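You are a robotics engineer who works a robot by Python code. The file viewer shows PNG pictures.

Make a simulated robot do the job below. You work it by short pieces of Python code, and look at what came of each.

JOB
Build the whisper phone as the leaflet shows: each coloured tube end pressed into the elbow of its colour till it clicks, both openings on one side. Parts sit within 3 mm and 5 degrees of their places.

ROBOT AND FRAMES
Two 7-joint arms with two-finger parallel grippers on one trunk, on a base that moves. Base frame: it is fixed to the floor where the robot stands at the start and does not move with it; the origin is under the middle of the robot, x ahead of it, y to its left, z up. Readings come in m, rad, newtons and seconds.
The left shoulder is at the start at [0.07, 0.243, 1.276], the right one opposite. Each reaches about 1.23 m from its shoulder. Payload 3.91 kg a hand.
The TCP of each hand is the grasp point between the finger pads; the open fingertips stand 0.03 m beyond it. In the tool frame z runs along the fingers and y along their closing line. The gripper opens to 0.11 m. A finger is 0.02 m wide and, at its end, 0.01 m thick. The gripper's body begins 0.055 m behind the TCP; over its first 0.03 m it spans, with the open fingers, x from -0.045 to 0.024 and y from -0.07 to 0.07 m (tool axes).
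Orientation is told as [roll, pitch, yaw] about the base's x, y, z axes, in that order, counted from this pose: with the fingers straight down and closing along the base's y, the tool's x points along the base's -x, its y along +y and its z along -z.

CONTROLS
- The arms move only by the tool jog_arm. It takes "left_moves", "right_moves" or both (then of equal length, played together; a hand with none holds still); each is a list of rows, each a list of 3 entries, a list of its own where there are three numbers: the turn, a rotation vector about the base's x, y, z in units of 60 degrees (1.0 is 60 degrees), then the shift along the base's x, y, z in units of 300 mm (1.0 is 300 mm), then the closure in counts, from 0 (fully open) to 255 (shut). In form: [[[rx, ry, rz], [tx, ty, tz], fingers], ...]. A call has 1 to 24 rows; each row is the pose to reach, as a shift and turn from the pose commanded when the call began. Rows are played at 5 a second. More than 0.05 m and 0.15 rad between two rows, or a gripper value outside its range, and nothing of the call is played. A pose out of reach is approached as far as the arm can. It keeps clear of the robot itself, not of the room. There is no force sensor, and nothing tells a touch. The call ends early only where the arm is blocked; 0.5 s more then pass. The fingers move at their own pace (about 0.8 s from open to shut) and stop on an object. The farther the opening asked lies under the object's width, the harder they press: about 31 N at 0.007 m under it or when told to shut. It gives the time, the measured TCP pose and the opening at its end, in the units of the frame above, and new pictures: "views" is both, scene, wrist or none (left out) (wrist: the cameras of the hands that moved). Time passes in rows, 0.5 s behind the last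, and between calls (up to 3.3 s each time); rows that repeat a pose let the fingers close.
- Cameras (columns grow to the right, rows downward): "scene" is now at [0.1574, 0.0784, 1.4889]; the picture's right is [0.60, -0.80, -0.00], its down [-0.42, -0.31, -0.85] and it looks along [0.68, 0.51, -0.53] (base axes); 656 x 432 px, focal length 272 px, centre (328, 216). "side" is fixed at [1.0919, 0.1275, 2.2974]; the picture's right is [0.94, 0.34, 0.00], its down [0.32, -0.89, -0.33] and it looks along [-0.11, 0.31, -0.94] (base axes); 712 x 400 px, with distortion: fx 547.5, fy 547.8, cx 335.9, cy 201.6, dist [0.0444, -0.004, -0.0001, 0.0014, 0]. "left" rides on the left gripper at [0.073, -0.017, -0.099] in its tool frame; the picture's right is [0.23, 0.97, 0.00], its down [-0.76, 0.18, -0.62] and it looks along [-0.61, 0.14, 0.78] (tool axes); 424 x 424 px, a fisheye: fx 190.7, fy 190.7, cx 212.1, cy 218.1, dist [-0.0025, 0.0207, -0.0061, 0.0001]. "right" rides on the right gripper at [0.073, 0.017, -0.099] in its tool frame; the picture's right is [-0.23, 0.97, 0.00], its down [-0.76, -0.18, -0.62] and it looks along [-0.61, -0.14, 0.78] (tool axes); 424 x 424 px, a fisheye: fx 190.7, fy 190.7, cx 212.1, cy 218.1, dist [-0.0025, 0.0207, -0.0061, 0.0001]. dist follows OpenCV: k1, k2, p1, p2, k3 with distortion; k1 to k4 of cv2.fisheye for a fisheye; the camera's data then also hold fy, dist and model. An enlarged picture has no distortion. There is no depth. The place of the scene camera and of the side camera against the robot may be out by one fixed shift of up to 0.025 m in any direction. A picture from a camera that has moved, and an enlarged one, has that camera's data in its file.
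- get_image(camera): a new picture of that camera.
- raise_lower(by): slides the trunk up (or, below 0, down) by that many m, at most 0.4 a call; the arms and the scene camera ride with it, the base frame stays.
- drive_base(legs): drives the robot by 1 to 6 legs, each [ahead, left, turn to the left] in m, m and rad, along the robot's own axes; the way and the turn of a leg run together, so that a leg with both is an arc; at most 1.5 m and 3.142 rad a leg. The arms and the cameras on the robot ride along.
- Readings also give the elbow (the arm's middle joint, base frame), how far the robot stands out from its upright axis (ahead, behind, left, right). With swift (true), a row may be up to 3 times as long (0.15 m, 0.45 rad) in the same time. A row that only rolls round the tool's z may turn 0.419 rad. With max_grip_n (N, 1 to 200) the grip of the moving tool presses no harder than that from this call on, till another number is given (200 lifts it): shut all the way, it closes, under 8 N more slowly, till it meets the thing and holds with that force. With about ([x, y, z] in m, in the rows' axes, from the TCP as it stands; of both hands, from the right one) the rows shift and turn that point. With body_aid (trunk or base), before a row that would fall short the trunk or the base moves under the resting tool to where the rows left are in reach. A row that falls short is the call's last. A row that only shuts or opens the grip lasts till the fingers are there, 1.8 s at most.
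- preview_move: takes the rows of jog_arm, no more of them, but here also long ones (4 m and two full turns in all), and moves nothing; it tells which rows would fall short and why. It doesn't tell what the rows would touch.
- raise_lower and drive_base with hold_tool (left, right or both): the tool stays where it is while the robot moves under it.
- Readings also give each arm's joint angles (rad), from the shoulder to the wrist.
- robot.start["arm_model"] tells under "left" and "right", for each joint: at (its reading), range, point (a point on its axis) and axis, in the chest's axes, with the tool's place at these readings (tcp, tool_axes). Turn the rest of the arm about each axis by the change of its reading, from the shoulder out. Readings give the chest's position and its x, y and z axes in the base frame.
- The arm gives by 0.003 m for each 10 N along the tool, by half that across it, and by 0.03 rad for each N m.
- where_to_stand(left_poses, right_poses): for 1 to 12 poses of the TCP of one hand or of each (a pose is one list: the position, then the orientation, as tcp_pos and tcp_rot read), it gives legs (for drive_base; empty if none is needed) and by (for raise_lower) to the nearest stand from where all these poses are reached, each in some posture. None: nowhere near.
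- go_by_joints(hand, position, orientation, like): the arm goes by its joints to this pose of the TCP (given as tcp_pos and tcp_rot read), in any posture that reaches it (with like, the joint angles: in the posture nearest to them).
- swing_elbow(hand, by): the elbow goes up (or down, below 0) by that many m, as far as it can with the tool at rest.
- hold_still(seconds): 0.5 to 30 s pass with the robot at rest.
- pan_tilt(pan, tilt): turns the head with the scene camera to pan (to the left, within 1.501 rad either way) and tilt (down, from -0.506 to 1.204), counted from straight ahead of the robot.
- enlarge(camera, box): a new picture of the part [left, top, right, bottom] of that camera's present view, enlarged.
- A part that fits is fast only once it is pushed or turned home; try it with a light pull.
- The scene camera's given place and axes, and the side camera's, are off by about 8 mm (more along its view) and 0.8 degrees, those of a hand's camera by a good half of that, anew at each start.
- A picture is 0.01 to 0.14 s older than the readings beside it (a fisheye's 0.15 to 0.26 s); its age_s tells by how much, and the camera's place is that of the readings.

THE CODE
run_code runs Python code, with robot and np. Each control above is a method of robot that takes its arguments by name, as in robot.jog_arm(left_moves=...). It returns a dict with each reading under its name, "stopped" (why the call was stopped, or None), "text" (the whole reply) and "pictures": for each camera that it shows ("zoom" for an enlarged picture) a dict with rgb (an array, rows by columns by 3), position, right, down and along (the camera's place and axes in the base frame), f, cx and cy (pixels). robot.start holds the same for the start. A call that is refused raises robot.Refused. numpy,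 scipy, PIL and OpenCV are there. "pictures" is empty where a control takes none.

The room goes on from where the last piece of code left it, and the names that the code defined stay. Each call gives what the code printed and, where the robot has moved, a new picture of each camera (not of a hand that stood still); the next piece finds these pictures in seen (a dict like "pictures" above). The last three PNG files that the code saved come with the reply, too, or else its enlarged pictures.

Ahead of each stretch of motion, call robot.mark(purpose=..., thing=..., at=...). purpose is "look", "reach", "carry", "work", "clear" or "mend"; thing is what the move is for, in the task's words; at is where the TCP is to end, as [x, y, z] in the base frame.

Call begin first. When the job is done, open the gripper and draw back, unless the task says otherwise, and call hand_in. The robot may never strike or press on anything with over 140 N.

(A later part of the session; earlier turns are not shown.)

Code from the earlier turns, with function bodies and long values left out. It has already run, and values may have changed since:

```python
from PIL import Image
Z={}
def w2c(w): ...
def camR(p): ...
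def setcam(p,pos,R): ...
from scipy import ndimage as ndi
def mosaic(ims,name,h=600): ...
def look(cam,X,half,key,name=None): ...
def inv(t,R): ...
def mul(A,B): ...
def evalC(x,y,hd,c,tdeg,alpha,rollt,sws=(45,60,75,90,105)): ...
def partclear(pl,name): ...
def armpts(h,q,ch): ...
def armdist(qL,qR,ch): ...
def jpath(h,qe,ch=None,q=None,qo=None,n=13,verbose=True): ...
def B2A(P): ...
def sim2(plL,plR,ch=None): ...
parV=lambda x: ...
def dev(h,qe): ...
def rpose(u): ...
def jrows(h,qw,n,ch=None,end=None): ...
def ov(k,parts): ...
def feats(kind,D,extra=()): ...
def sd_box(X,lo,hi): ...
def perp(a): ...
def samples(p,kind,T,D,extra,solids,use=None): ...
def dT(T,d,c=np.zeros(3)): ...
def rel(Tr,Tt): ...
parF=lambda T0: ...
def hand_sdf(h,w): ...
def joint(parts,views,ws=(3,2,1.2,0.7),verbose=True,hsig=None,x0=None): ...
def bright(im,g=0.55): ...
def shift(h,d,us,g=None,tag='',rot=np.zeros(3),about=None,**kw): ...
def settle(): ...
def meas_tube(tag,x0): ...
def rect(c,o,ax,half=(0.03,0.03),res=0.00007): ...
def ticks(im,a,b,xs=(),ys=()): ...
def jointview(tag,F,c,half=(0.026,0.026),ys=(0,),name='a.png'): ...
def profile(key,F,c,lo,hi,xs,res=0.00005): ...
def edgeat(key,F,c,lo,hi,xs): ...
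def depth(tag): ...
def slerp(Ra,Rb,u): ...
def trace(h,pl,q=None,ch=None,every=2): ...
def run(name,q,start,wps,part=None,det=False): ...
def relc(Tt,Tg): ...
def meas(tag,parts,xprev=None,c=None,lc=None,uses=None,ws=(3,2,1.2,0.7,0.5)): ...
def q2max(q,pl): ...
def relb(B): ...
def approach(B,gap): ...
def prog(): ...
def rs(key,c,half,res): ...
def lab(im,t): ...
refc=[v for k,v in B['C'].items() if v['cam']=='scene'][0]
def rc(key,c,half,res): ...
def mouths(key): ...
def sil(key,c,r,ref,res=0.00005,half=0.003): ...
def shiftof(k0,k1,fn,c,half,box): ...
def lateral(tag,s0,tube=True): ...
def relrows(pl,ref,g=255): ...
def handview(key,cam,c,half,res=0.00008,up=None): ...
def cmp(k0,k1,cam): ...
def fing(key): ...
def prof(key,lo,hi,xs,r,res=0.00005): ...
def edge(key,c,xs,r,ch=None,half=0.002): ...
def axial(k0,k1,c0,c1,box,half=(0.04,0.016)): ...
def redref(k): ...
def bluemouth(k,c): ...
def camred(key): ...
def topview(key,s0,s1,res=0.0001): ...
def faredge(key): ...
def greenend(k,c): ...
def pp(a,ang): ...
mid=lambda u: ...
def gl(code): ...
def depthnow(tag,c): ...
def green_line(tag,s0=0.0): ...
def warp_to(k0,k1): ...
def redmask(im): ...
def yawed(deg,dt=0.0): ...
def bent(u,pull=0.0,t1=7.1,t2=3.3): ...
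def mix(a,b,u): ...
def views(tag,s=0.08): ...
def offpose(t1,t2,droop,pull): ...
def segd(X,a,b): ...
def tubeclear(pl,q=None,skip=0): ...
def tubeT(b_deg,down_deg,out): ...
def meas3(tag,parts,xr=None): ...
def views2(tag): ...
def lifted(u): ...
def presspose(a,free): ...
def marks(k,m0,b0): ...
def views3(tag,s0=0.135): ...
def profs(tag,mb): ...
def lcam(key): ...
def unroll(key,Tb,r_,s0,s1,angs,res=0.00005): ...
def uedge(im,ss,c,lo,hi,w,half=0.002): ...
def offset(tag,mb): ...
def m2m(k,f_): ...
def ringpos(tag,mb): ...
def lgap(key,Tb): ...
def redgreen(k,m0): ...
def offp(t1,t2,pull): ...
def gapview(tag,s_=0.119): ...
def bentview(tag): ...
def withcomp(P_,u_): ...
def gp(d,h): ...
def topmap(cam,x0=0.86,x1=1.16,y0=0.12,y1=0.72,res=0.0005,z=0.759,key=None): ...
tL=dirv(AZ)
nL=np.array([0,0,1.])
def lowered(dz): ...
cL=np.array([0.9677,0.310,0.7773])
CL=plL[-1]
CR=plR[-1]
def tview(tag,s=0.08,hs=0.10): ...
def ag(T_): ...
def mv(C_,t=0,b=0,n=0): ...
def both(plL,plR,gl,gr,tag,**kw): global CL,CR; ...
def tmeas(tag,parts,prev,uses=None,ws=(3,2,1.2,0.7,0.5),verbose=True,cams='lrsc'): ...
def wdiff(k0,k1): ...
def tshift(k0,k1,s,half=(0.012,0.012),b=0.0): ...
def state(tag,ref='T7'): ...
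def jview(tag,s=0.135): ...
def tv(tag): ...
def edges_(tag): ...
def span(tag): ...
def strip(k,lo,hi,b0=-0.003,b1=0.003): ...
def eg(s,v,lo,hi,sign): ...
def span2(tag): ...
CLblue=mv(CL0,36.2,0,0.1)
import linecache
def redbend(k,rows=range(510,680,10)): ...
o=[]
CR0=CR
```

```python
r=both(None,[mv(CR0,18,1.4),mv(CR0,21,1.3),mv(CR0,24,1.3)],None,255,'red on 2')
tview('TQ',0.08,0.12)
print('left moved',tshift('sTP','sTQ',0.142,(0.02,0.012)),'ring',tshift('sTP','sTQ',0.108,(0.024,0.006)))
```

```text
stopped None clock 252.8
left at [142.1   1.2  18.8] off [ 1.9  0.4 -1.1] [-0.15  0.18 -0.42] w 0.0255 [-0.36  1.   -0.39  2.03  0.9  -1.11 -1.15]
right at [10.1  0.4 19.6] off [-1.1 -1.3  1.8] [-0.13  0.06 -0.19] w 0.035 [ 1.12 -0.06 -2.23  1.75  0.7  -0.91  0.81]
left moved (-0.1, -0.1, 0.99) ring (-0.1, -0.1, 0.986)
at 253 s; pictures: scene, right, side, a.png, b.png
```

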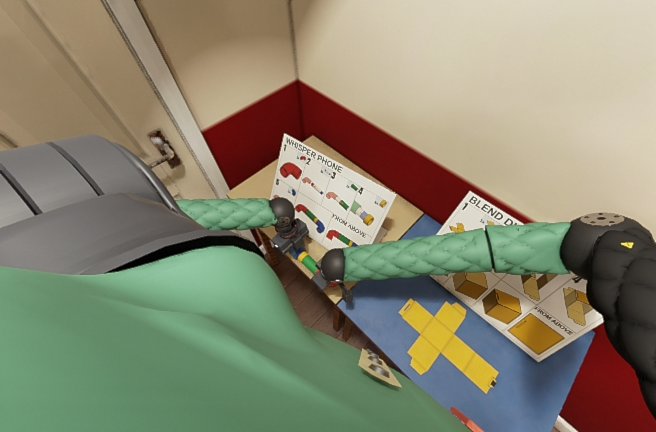

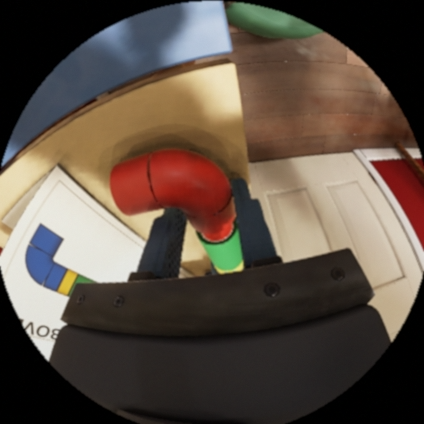

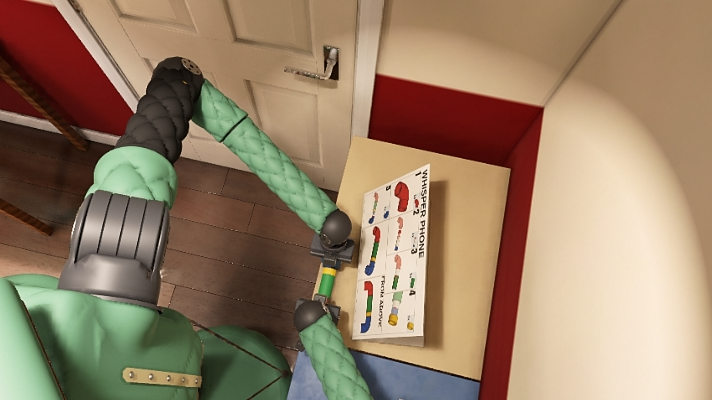

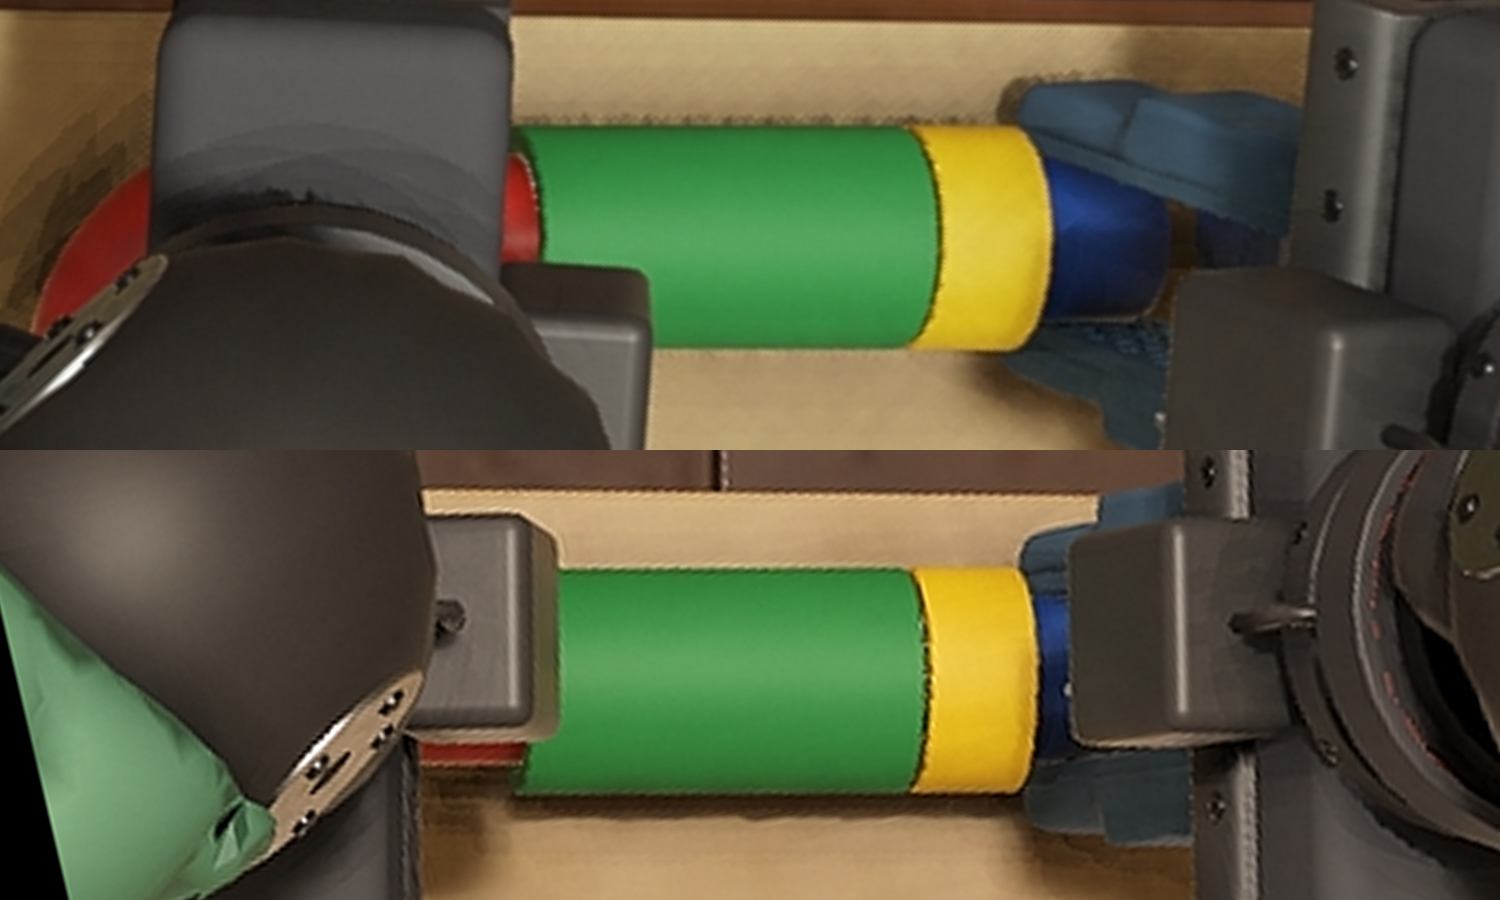

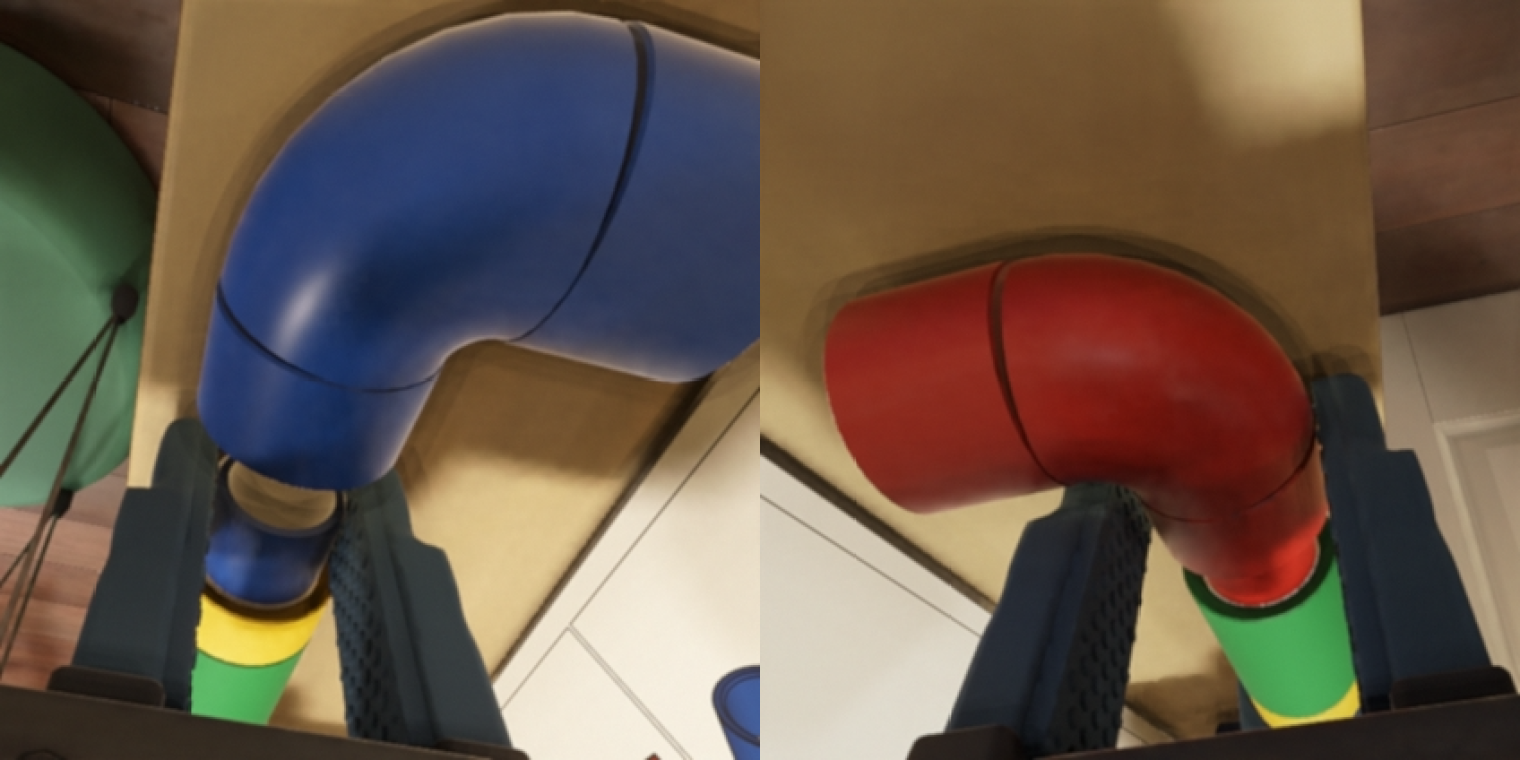

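```python
robot.mark(purpose='work',thing='red tube end into the red elbow, till it clicks',at=mv(CR0,43,1.5)[0].tolist())
r=both(None,[mv(CR0,a_,1.5,-0.2) for a_ in (30,36,39.5,42,44,46,46)],None,255,'press red T 2')
tview('TR',0.08,0.12)
def meas(k,ref='TP'):
    rb,sd,im,s=redbend(k);p=im[400:480].mean(0)
    ge=eg(s,p[:,1]-p[:,0],100,116,-1);re=eg(s,p[:,0]-p[:,2],117,135,-1);tip=eg(s,p[:,2]-p[:,0],139,151,-1)
    print(k,'red bend %.2f(%.2f) green %.2f ring %.2f tip %.2f | tip-red %.2f green-red %.2f'%(rb,sd,ge,re,tip,tip-rb,ge-rb),'left vs',ref,tshift('s'+ref,'s'+k,0.142,(0.02,0.012)))
meas('T9','T7');meas('TR')
```

```text
stopped None clock 254.4
left at [143.6   2.6  18.3] off [ 3.3  1.8 -1.6] [-0.21  0.58 -0.35] w 0.0255 [-0.36  1.01 -0.39  2.03  0.9  -1.11 -1.15]
right at [28.4  1.3 19.1] off [-4.8 -0.5  1.5] [-0.19  0.   -0.49] w 0.035 [ 1.12 -0.09 -2.22  1.71  0.73 -0.91  0.8 ]
T9 red bend -13.83(1.15) green 112.56 ring 130.86 tip 149.54 | tip-red 163.37 green-red 126.39 left vs T7 (2.6, 0.2, 0.978)
TR red bend -12.13(1.24) green 113.39 ring 131.64 tip 150.34 | tip-red 162.47 green-red 125.51 left vs TP (2.7, 0.2, 0.984)
at 254 s; pictures: scene, right, left, side, a.png, b.png
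```

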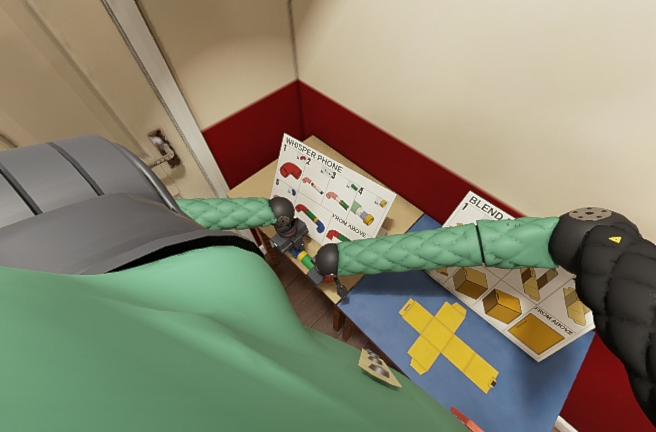

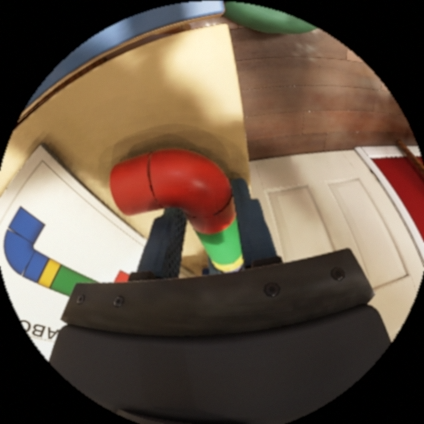

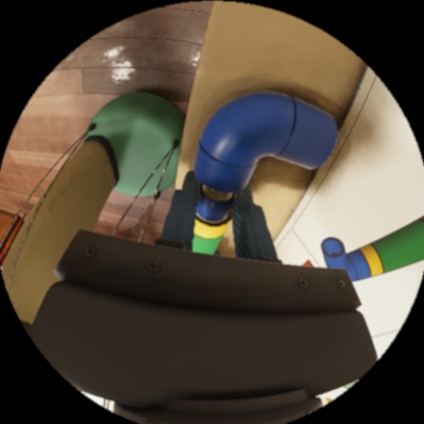

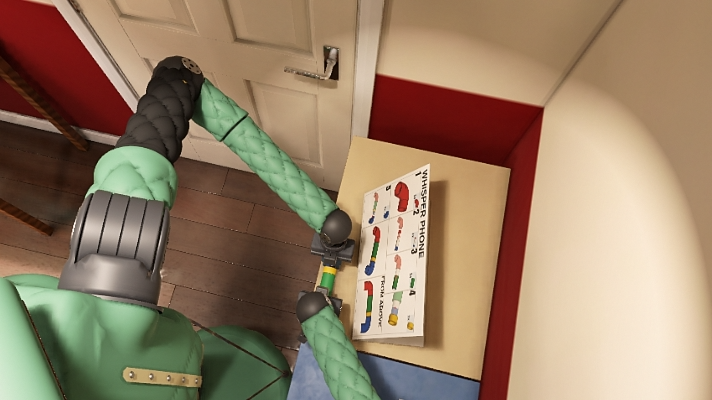

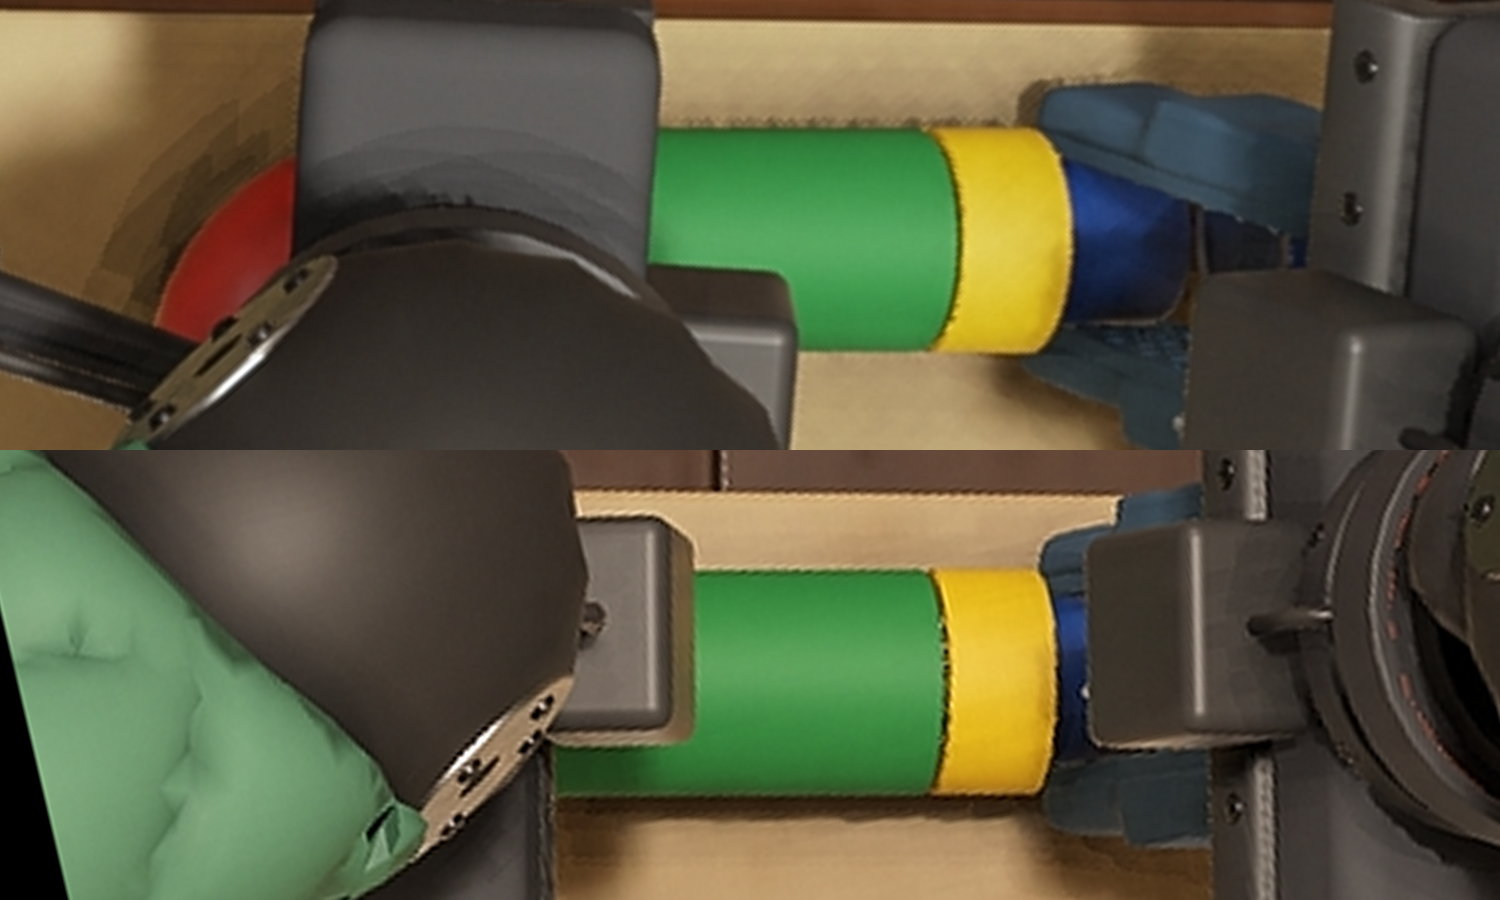

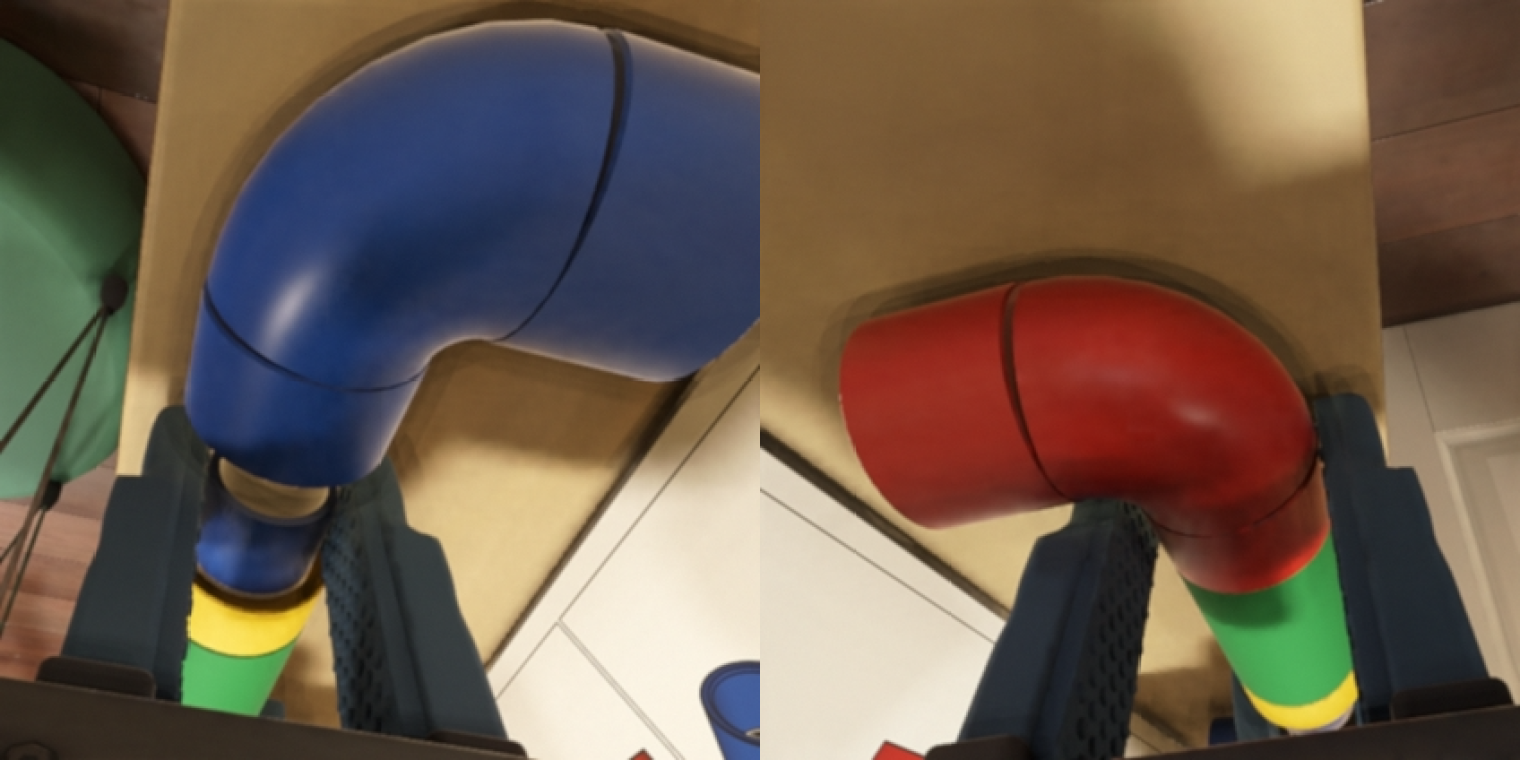

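```python
robot.mark(purpose='work',thing='light pull to check the red click',at=mv(CR0,38.3,1.5)[0].tolist())
r=both(None,[mv(CR0,a_,1.5,-0.2) for a_ in (43,40,38.3)],None,255,'pull red T3')
tview('TS',0.08,0.12)
meas('TA','T7');meas('TR');meas('TS')
mosaic(wdiff('rTR','rTS')+wdiff('lTR','lTS'),'c.png',480)
```

```text
stopped None clock 255.3
left at [139.1   1.4  19.9] off [-1.2  0.7 -0. ] [-0.21  0.46 -0.29] w 0.0255 [-0.36  1.   -0.4   2.04  0.89 -1.11 -1.15]
right at [25.7  1.  18.3] off [ 0.2 -0.8  0.7] [-0.19  0.12 -0.38] w 0.035 [ 1.12 -0.08 -2.22  1.72  0.72 -0.91  0.8 ]
TA red bend -17.28(1.03) green 108.69 ring 129.41 tip 145.73 | tip-red 163.01 green-red 125.97 left vs T7 (-1.1, -0.5, 0.982)
TR red bend -12.13(1.24) green 113.39 ring 131.64 tip 150.34 | tip-red 162.47 green-red 125.51 left vs TP (2.7, 0.2, 0.984)
TS red bend -15.59(1.10) green 109.73 ring 127.99 tip 146.86 | tip-red 162.45 green-red 125.31 left vs TP (-1.0, -0.3, 0.982)
at 255 s; pictures: scene, right, left, side, a.png, b.png, c.png
```

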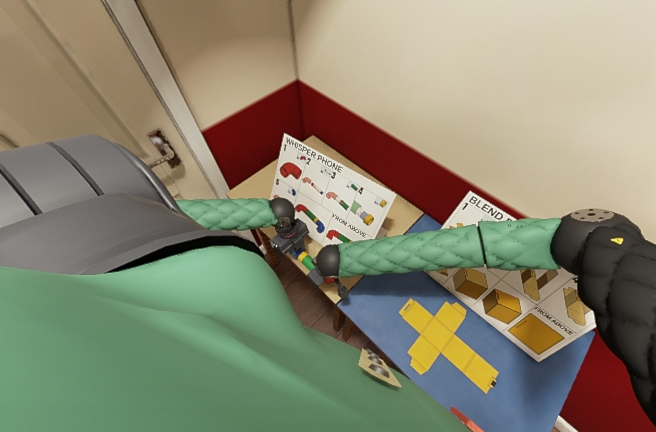

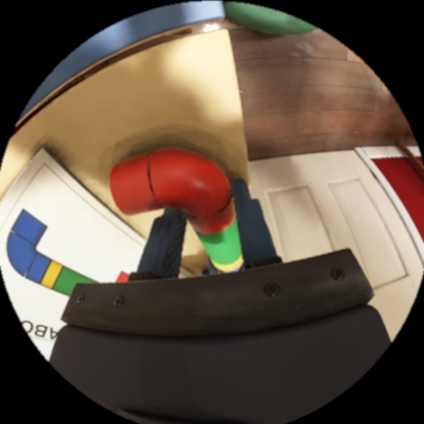

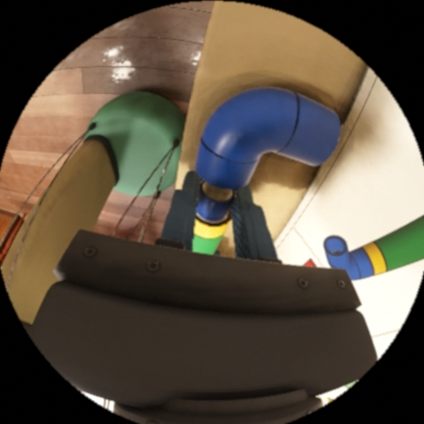

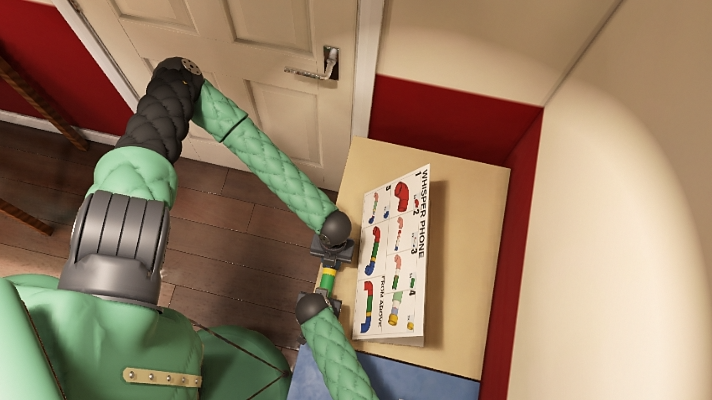

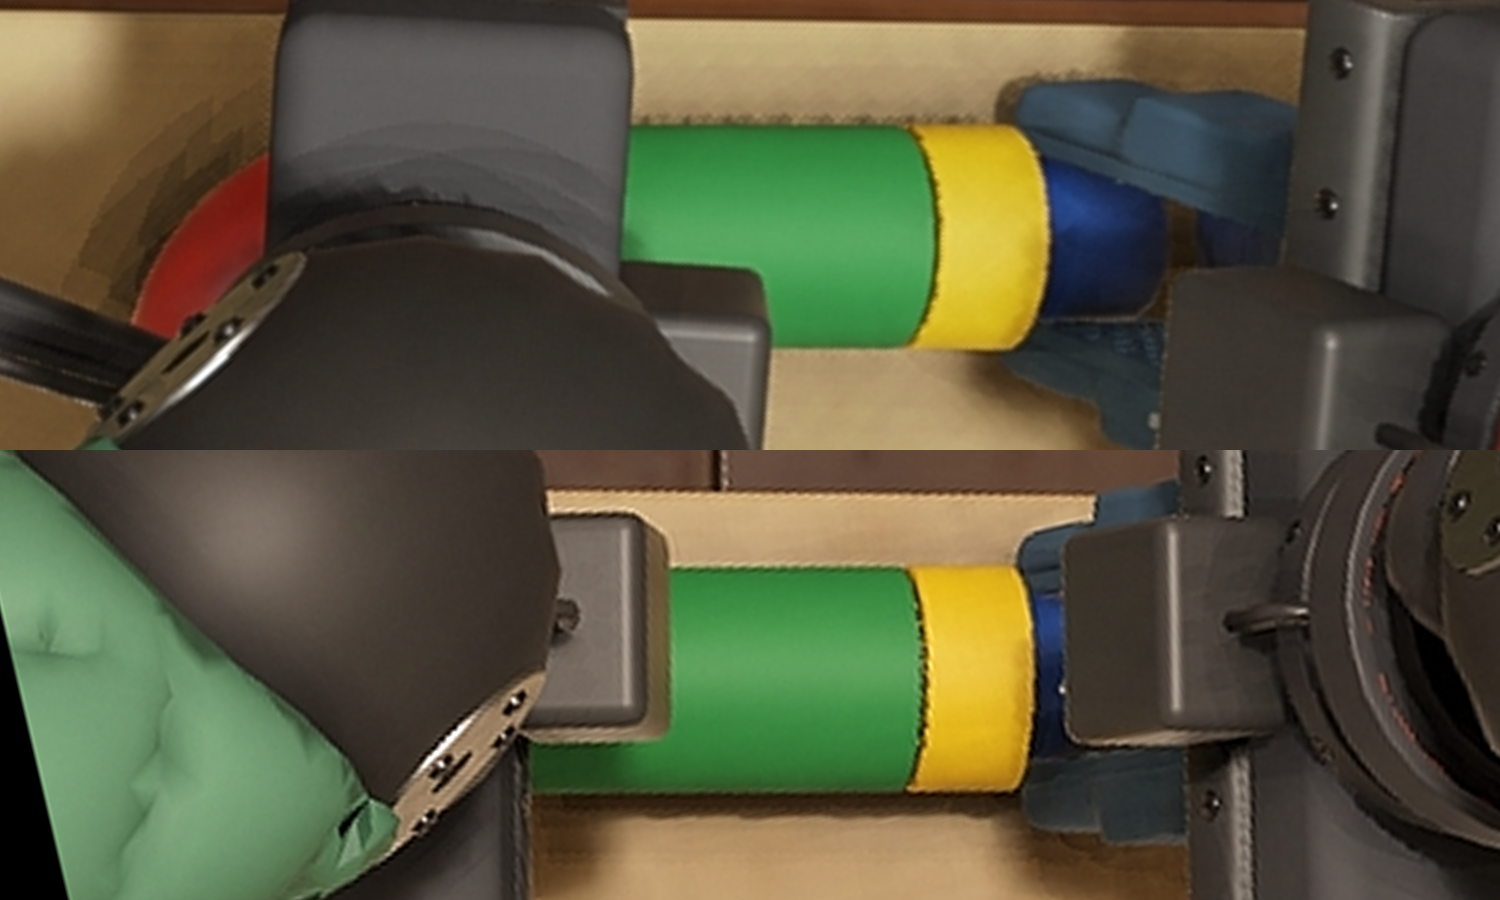

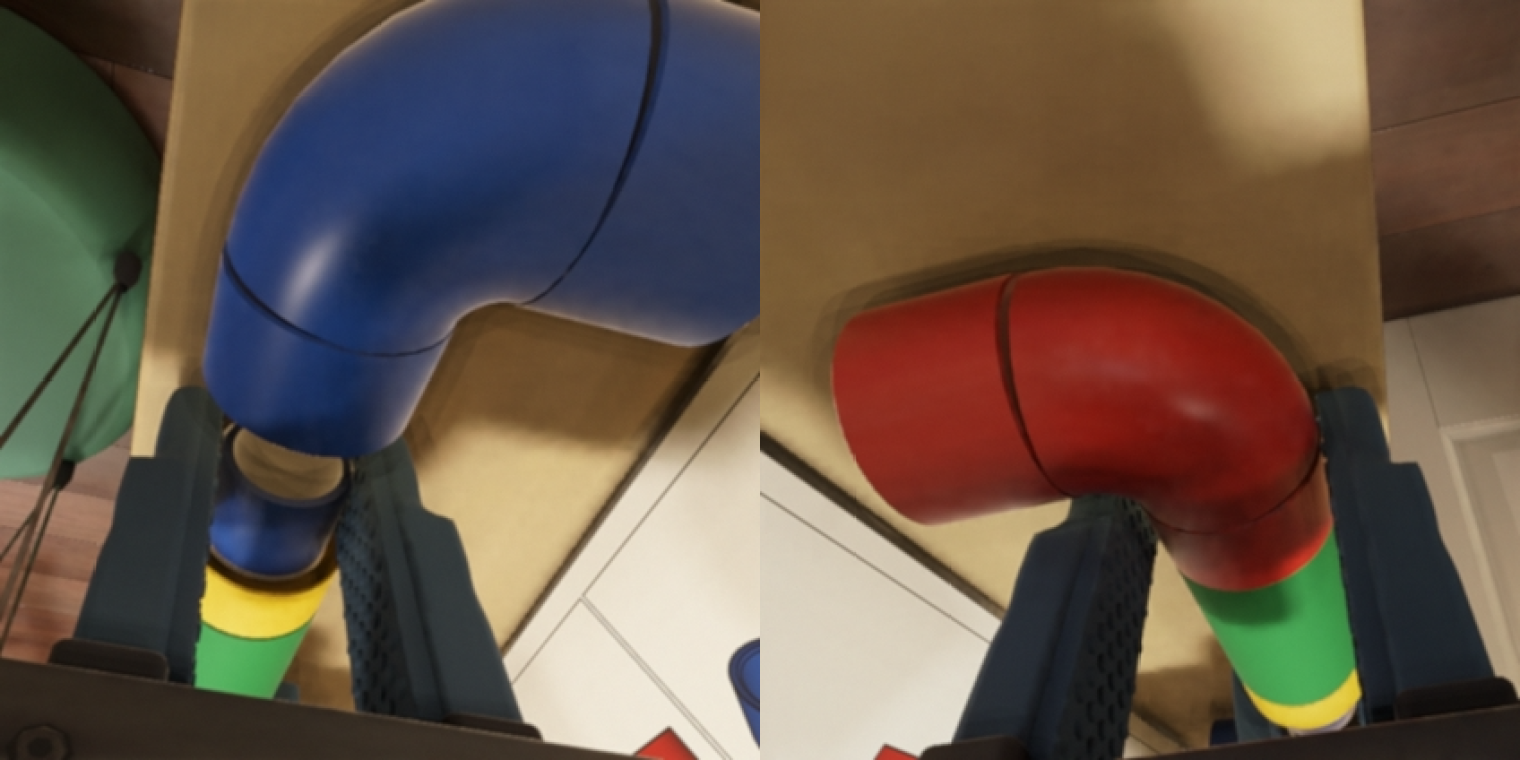

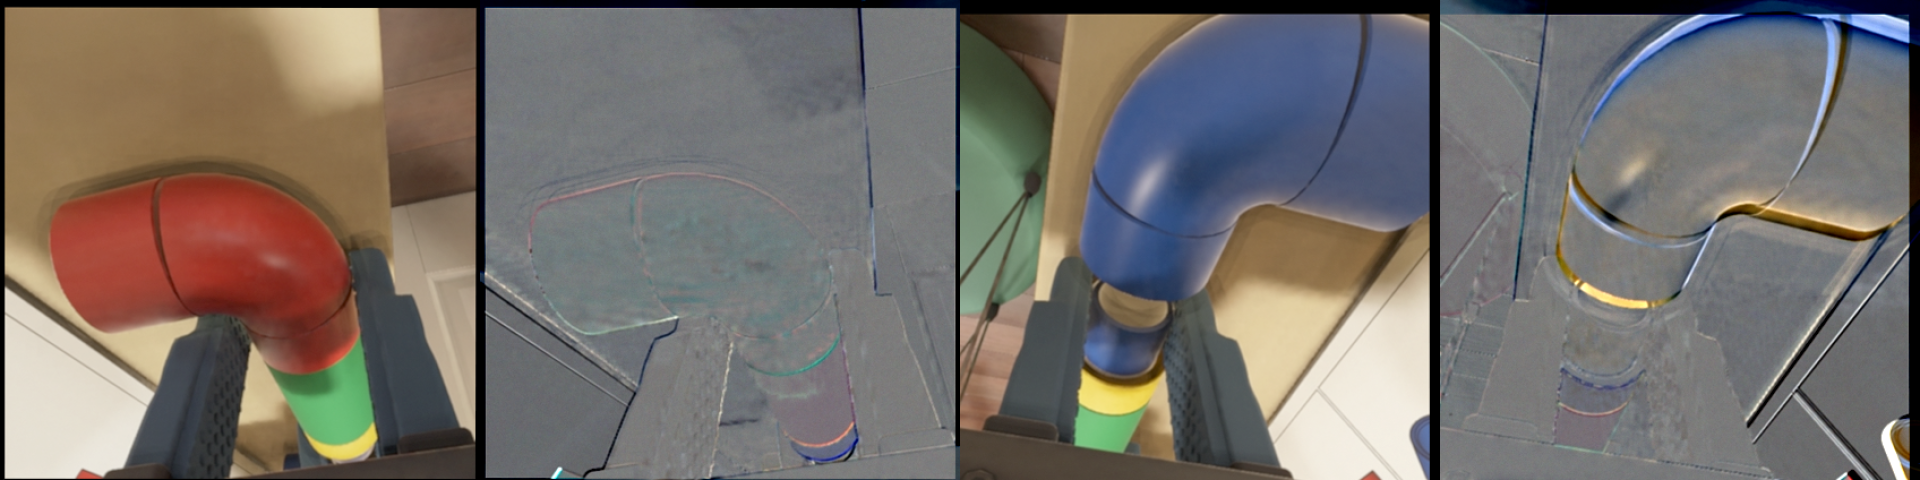

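```python
go=w2c(0.047);C_=CL;tgt=mv(CLblue,0.2,0.2)
robot.mark(purpose='reach',thing='blue elbow',at=tgt[0].tolist())
r=both([C_,mix(C_,tgt,0.25),mix(C_,tgt,0.7),tgt,tgt,tgt],None,[go]*5+[255],None,'to blue 2',max_grip_n=12)
tv('TT');look('scene',cL+tL*0.135,0.04,'cjTT');look('side',cL+tL*0.135,0.04,'sjTT');jview('TT')
meas('TB','T7');meas('TT')
mosaic(wdiff('rTS','rTT')+wdiff('lTB','lTT'),'c.png',480)
```

```text
stopped None clock 257.9
left at [174.   -0.4  19.9] off [ 0.4 -1.1 -0.1] [ 0.12  0.12 -0.31] w 0.0355 [-0.38  1.04 -0.36  2.    0.96 -1.08 -1.2 ]
right at [23.6  0.7 18.9] off [-1.9 -1.2  1.3] [-0.19  0.12 -0.27] w 0.035 [ 1.12 -0.08 -2.22  1.72  0.72 -0.91  0.8 ]
TT right hand vs TB (0.4, 1.5, 0.986)
TB red bend -18.26(1.01) green 107.60 ring 129.35 tip 144.75 | tip-red 163.01 green-red 125.87 left vs T7 (-3.3, 2.8, 0.313)
TT red bend -16.31(1.14) green 108.99 ring 127.20 tip 146.14 | tip-red 162.45 green-red 125.30 left vs TP (-2.8, 2.3, 0.313)
at 258 s; pictures: scene, left, side, b.png, a.png, c.png
```

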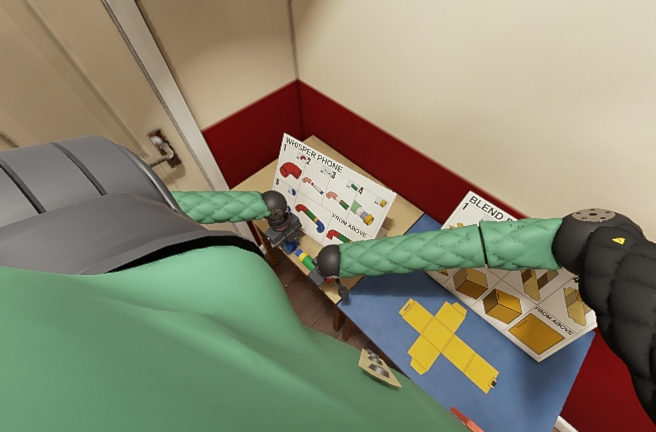

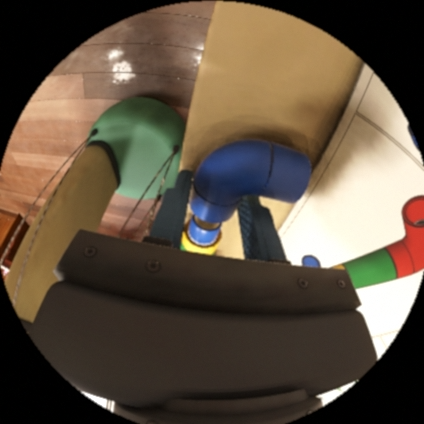

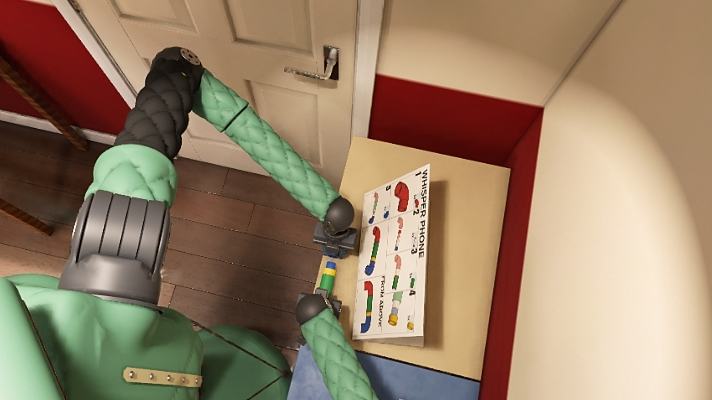

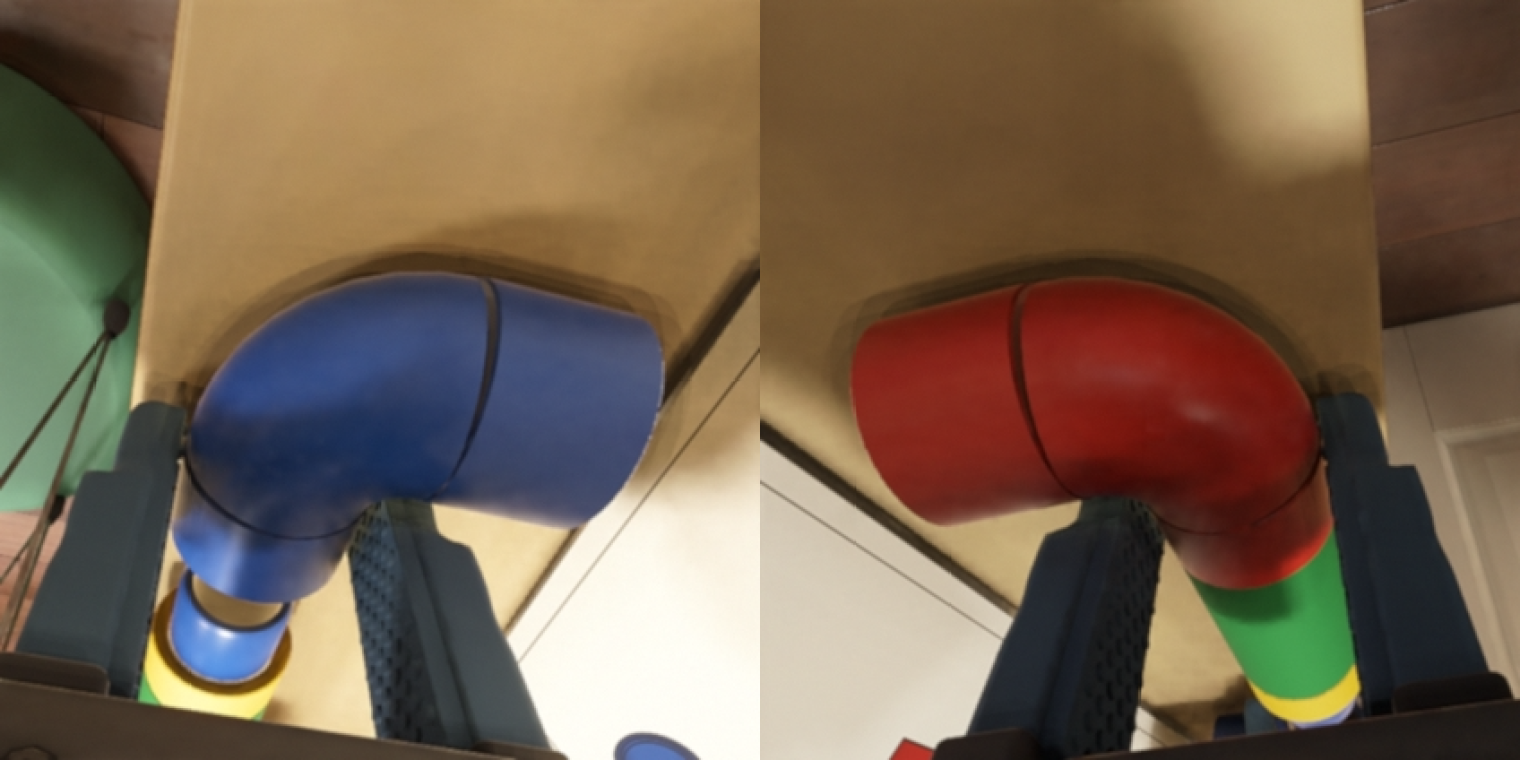

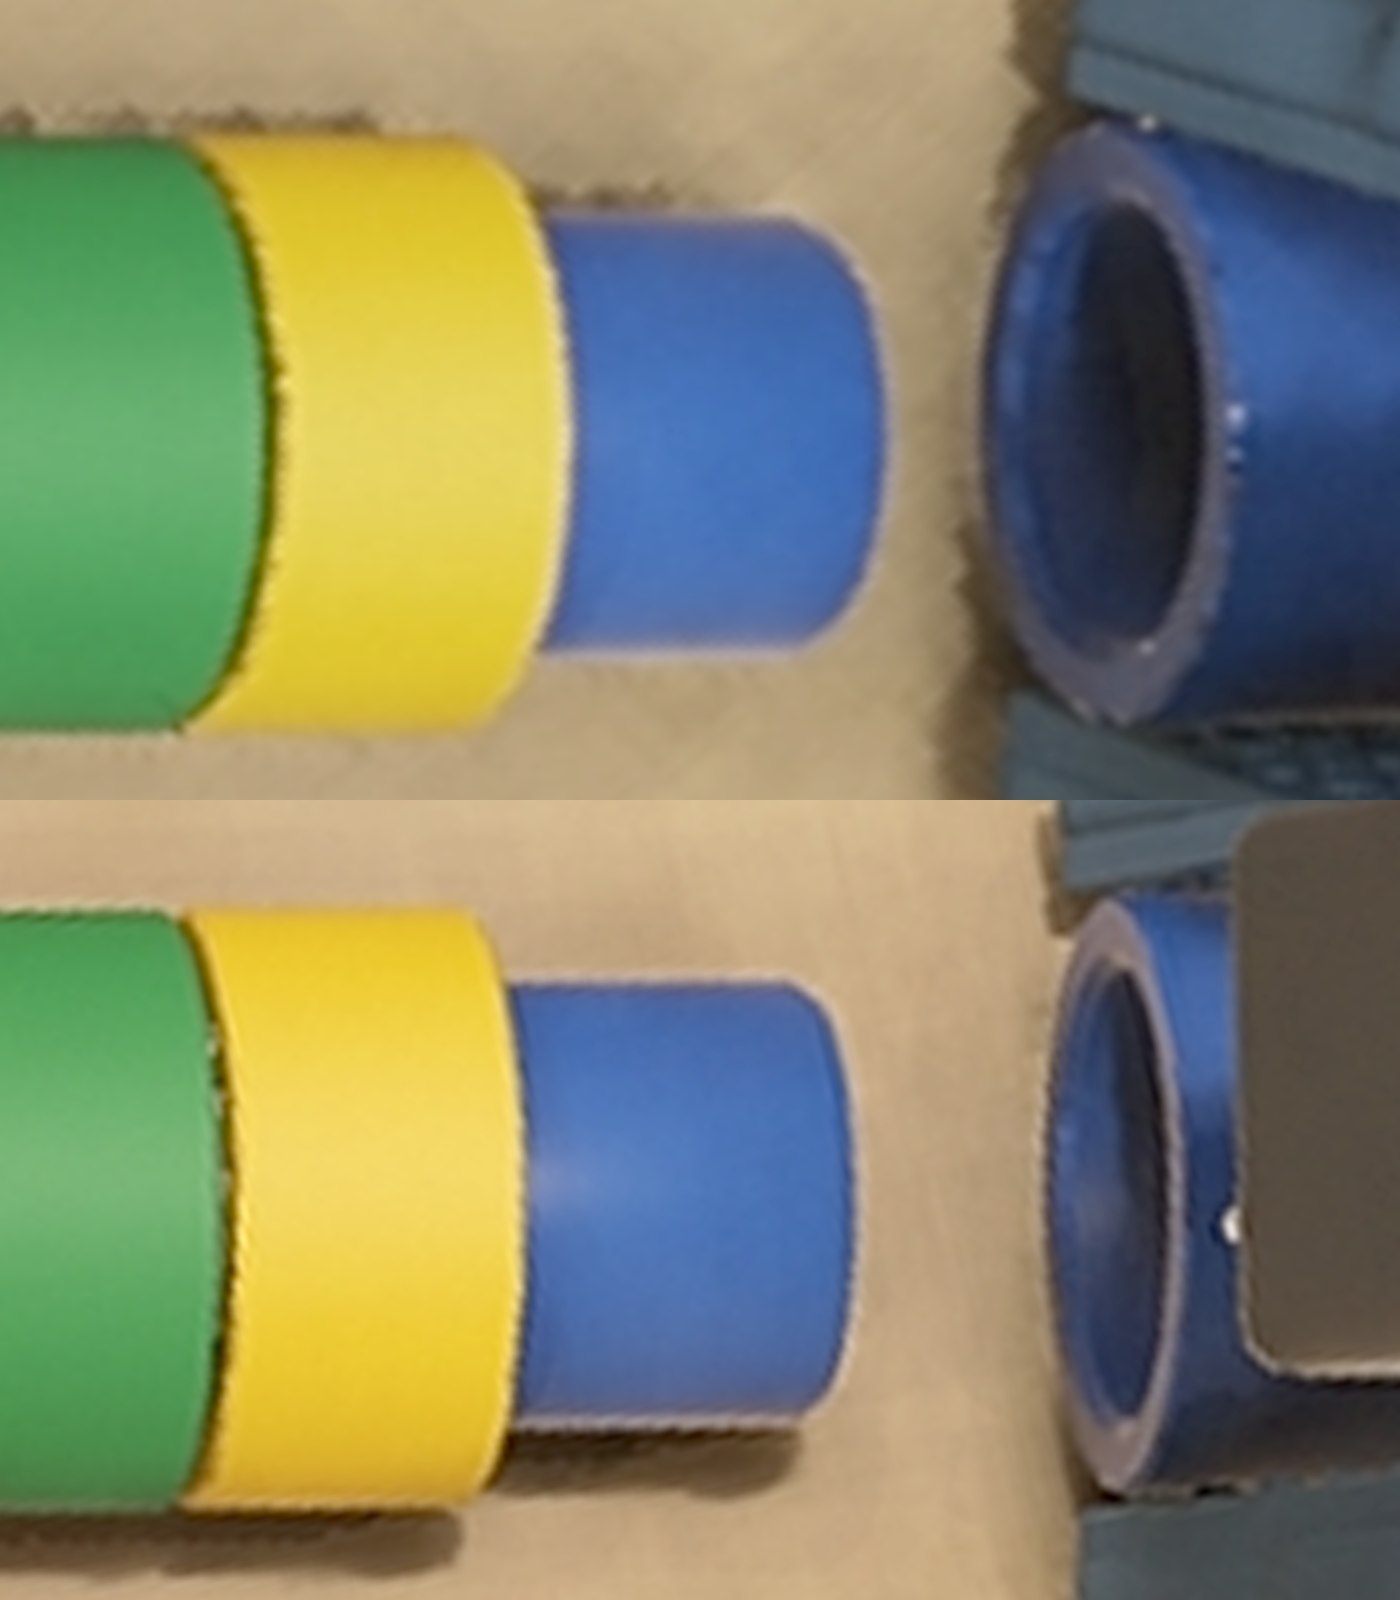

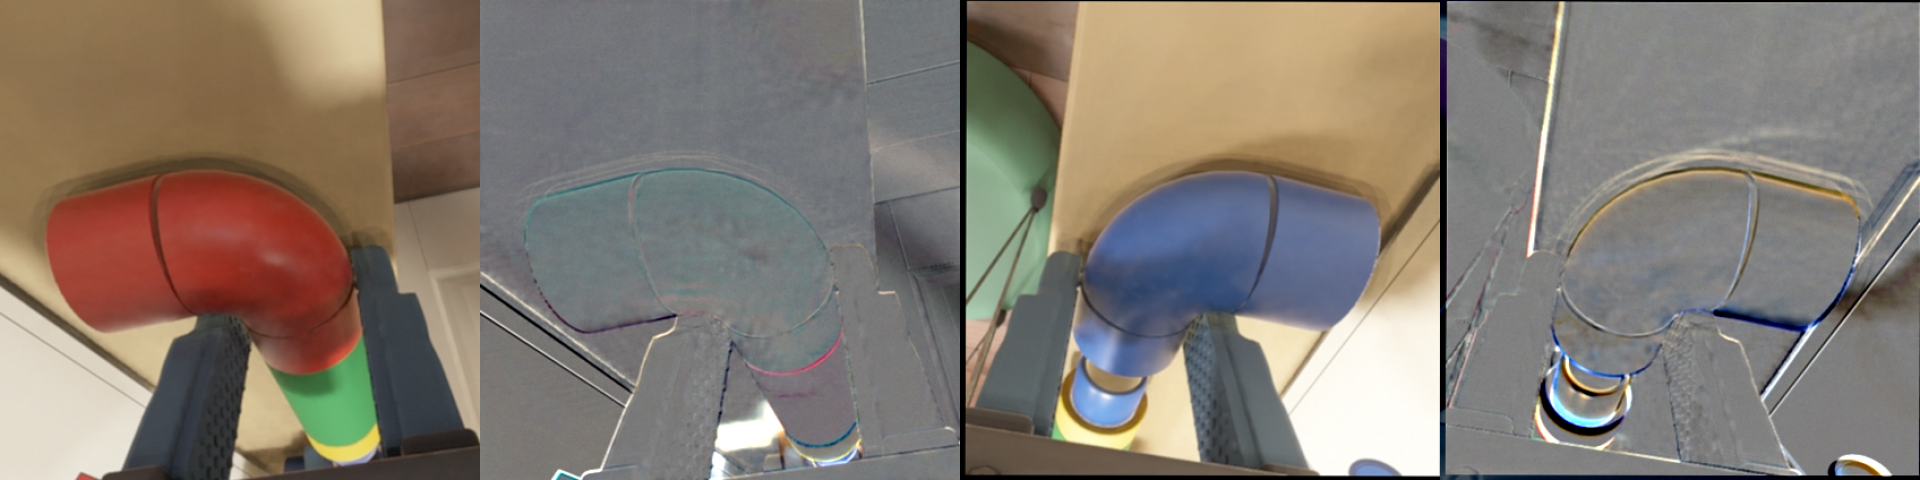

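```python
print('blue mouth vs TB',tshift('sTB','sTT',0.162,(0.012,0.005)),'tip',tshift('sTB','sTT',0.141,(0.016,0.006)))
CL1=mv(CL,0,0.8,0.2)
robot.mark(purpose='work',thing='blue elbow onto the blue tube end',at=mv(CL1,-35)[0].tolist())
r=both([mv(CL1,-a_) for a_ in (6,13,16.5,19.5,24,29,33,34.8)],None,255,None,'blue on 2')
tv('TU');span('TU');span('TC');span2('TU');span2('TC');span2('TD');print(tshift('sTT','sTU',0.057,(0.02,0.012),b=-0.007))
mosaic(wdiff('rTT','rTU')+wdiff('lTT','lTU'),'c.png',480)
```

```text
blue mouth vs TB (0.1, 0.8, 0.936) tip (1.3, 0.8, 0.988)
stopped None clock 260.0
left at [139.4   0.1  20.7] off [ 0.6 -1.4  0.5] [ 0.01  0.06 -0.29] w 0.0355 [-0.36  1.   -0.38  2.04  0.9  -1.12 -1.16]
right at [23.6  0.7 18.9] off [-1.9 -1.2  1.3] [-0.19  0.12 -0.27] w 0.035 [ 1.12 -0.08 -2.22  1.72  0.72 -0.91  0.8 ]
TU right hand vs TB (0.3, 1.4, 0.986)
TU red bend -15.42 | from the red: green 124.26 ring 142.52 groove 161.88
TC red bend -18.58 | from the red: green 126.22 ring 146.37 groove 167.39
TU red bend -16.34 | from the red: green 125.24 ring 143.43 groove 165.12 17
TC red bend -18.10 | from the red: green 125.72 ring 145.82 groove 167.05 -8
TD red bend -18.84 | from the red: green 125.83 ring 144.57 groove 165.32 3
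(0.0, -0.1, 0.992)
at 260 s; pictures: scene, left, side, b.png, a.png, c.png
```

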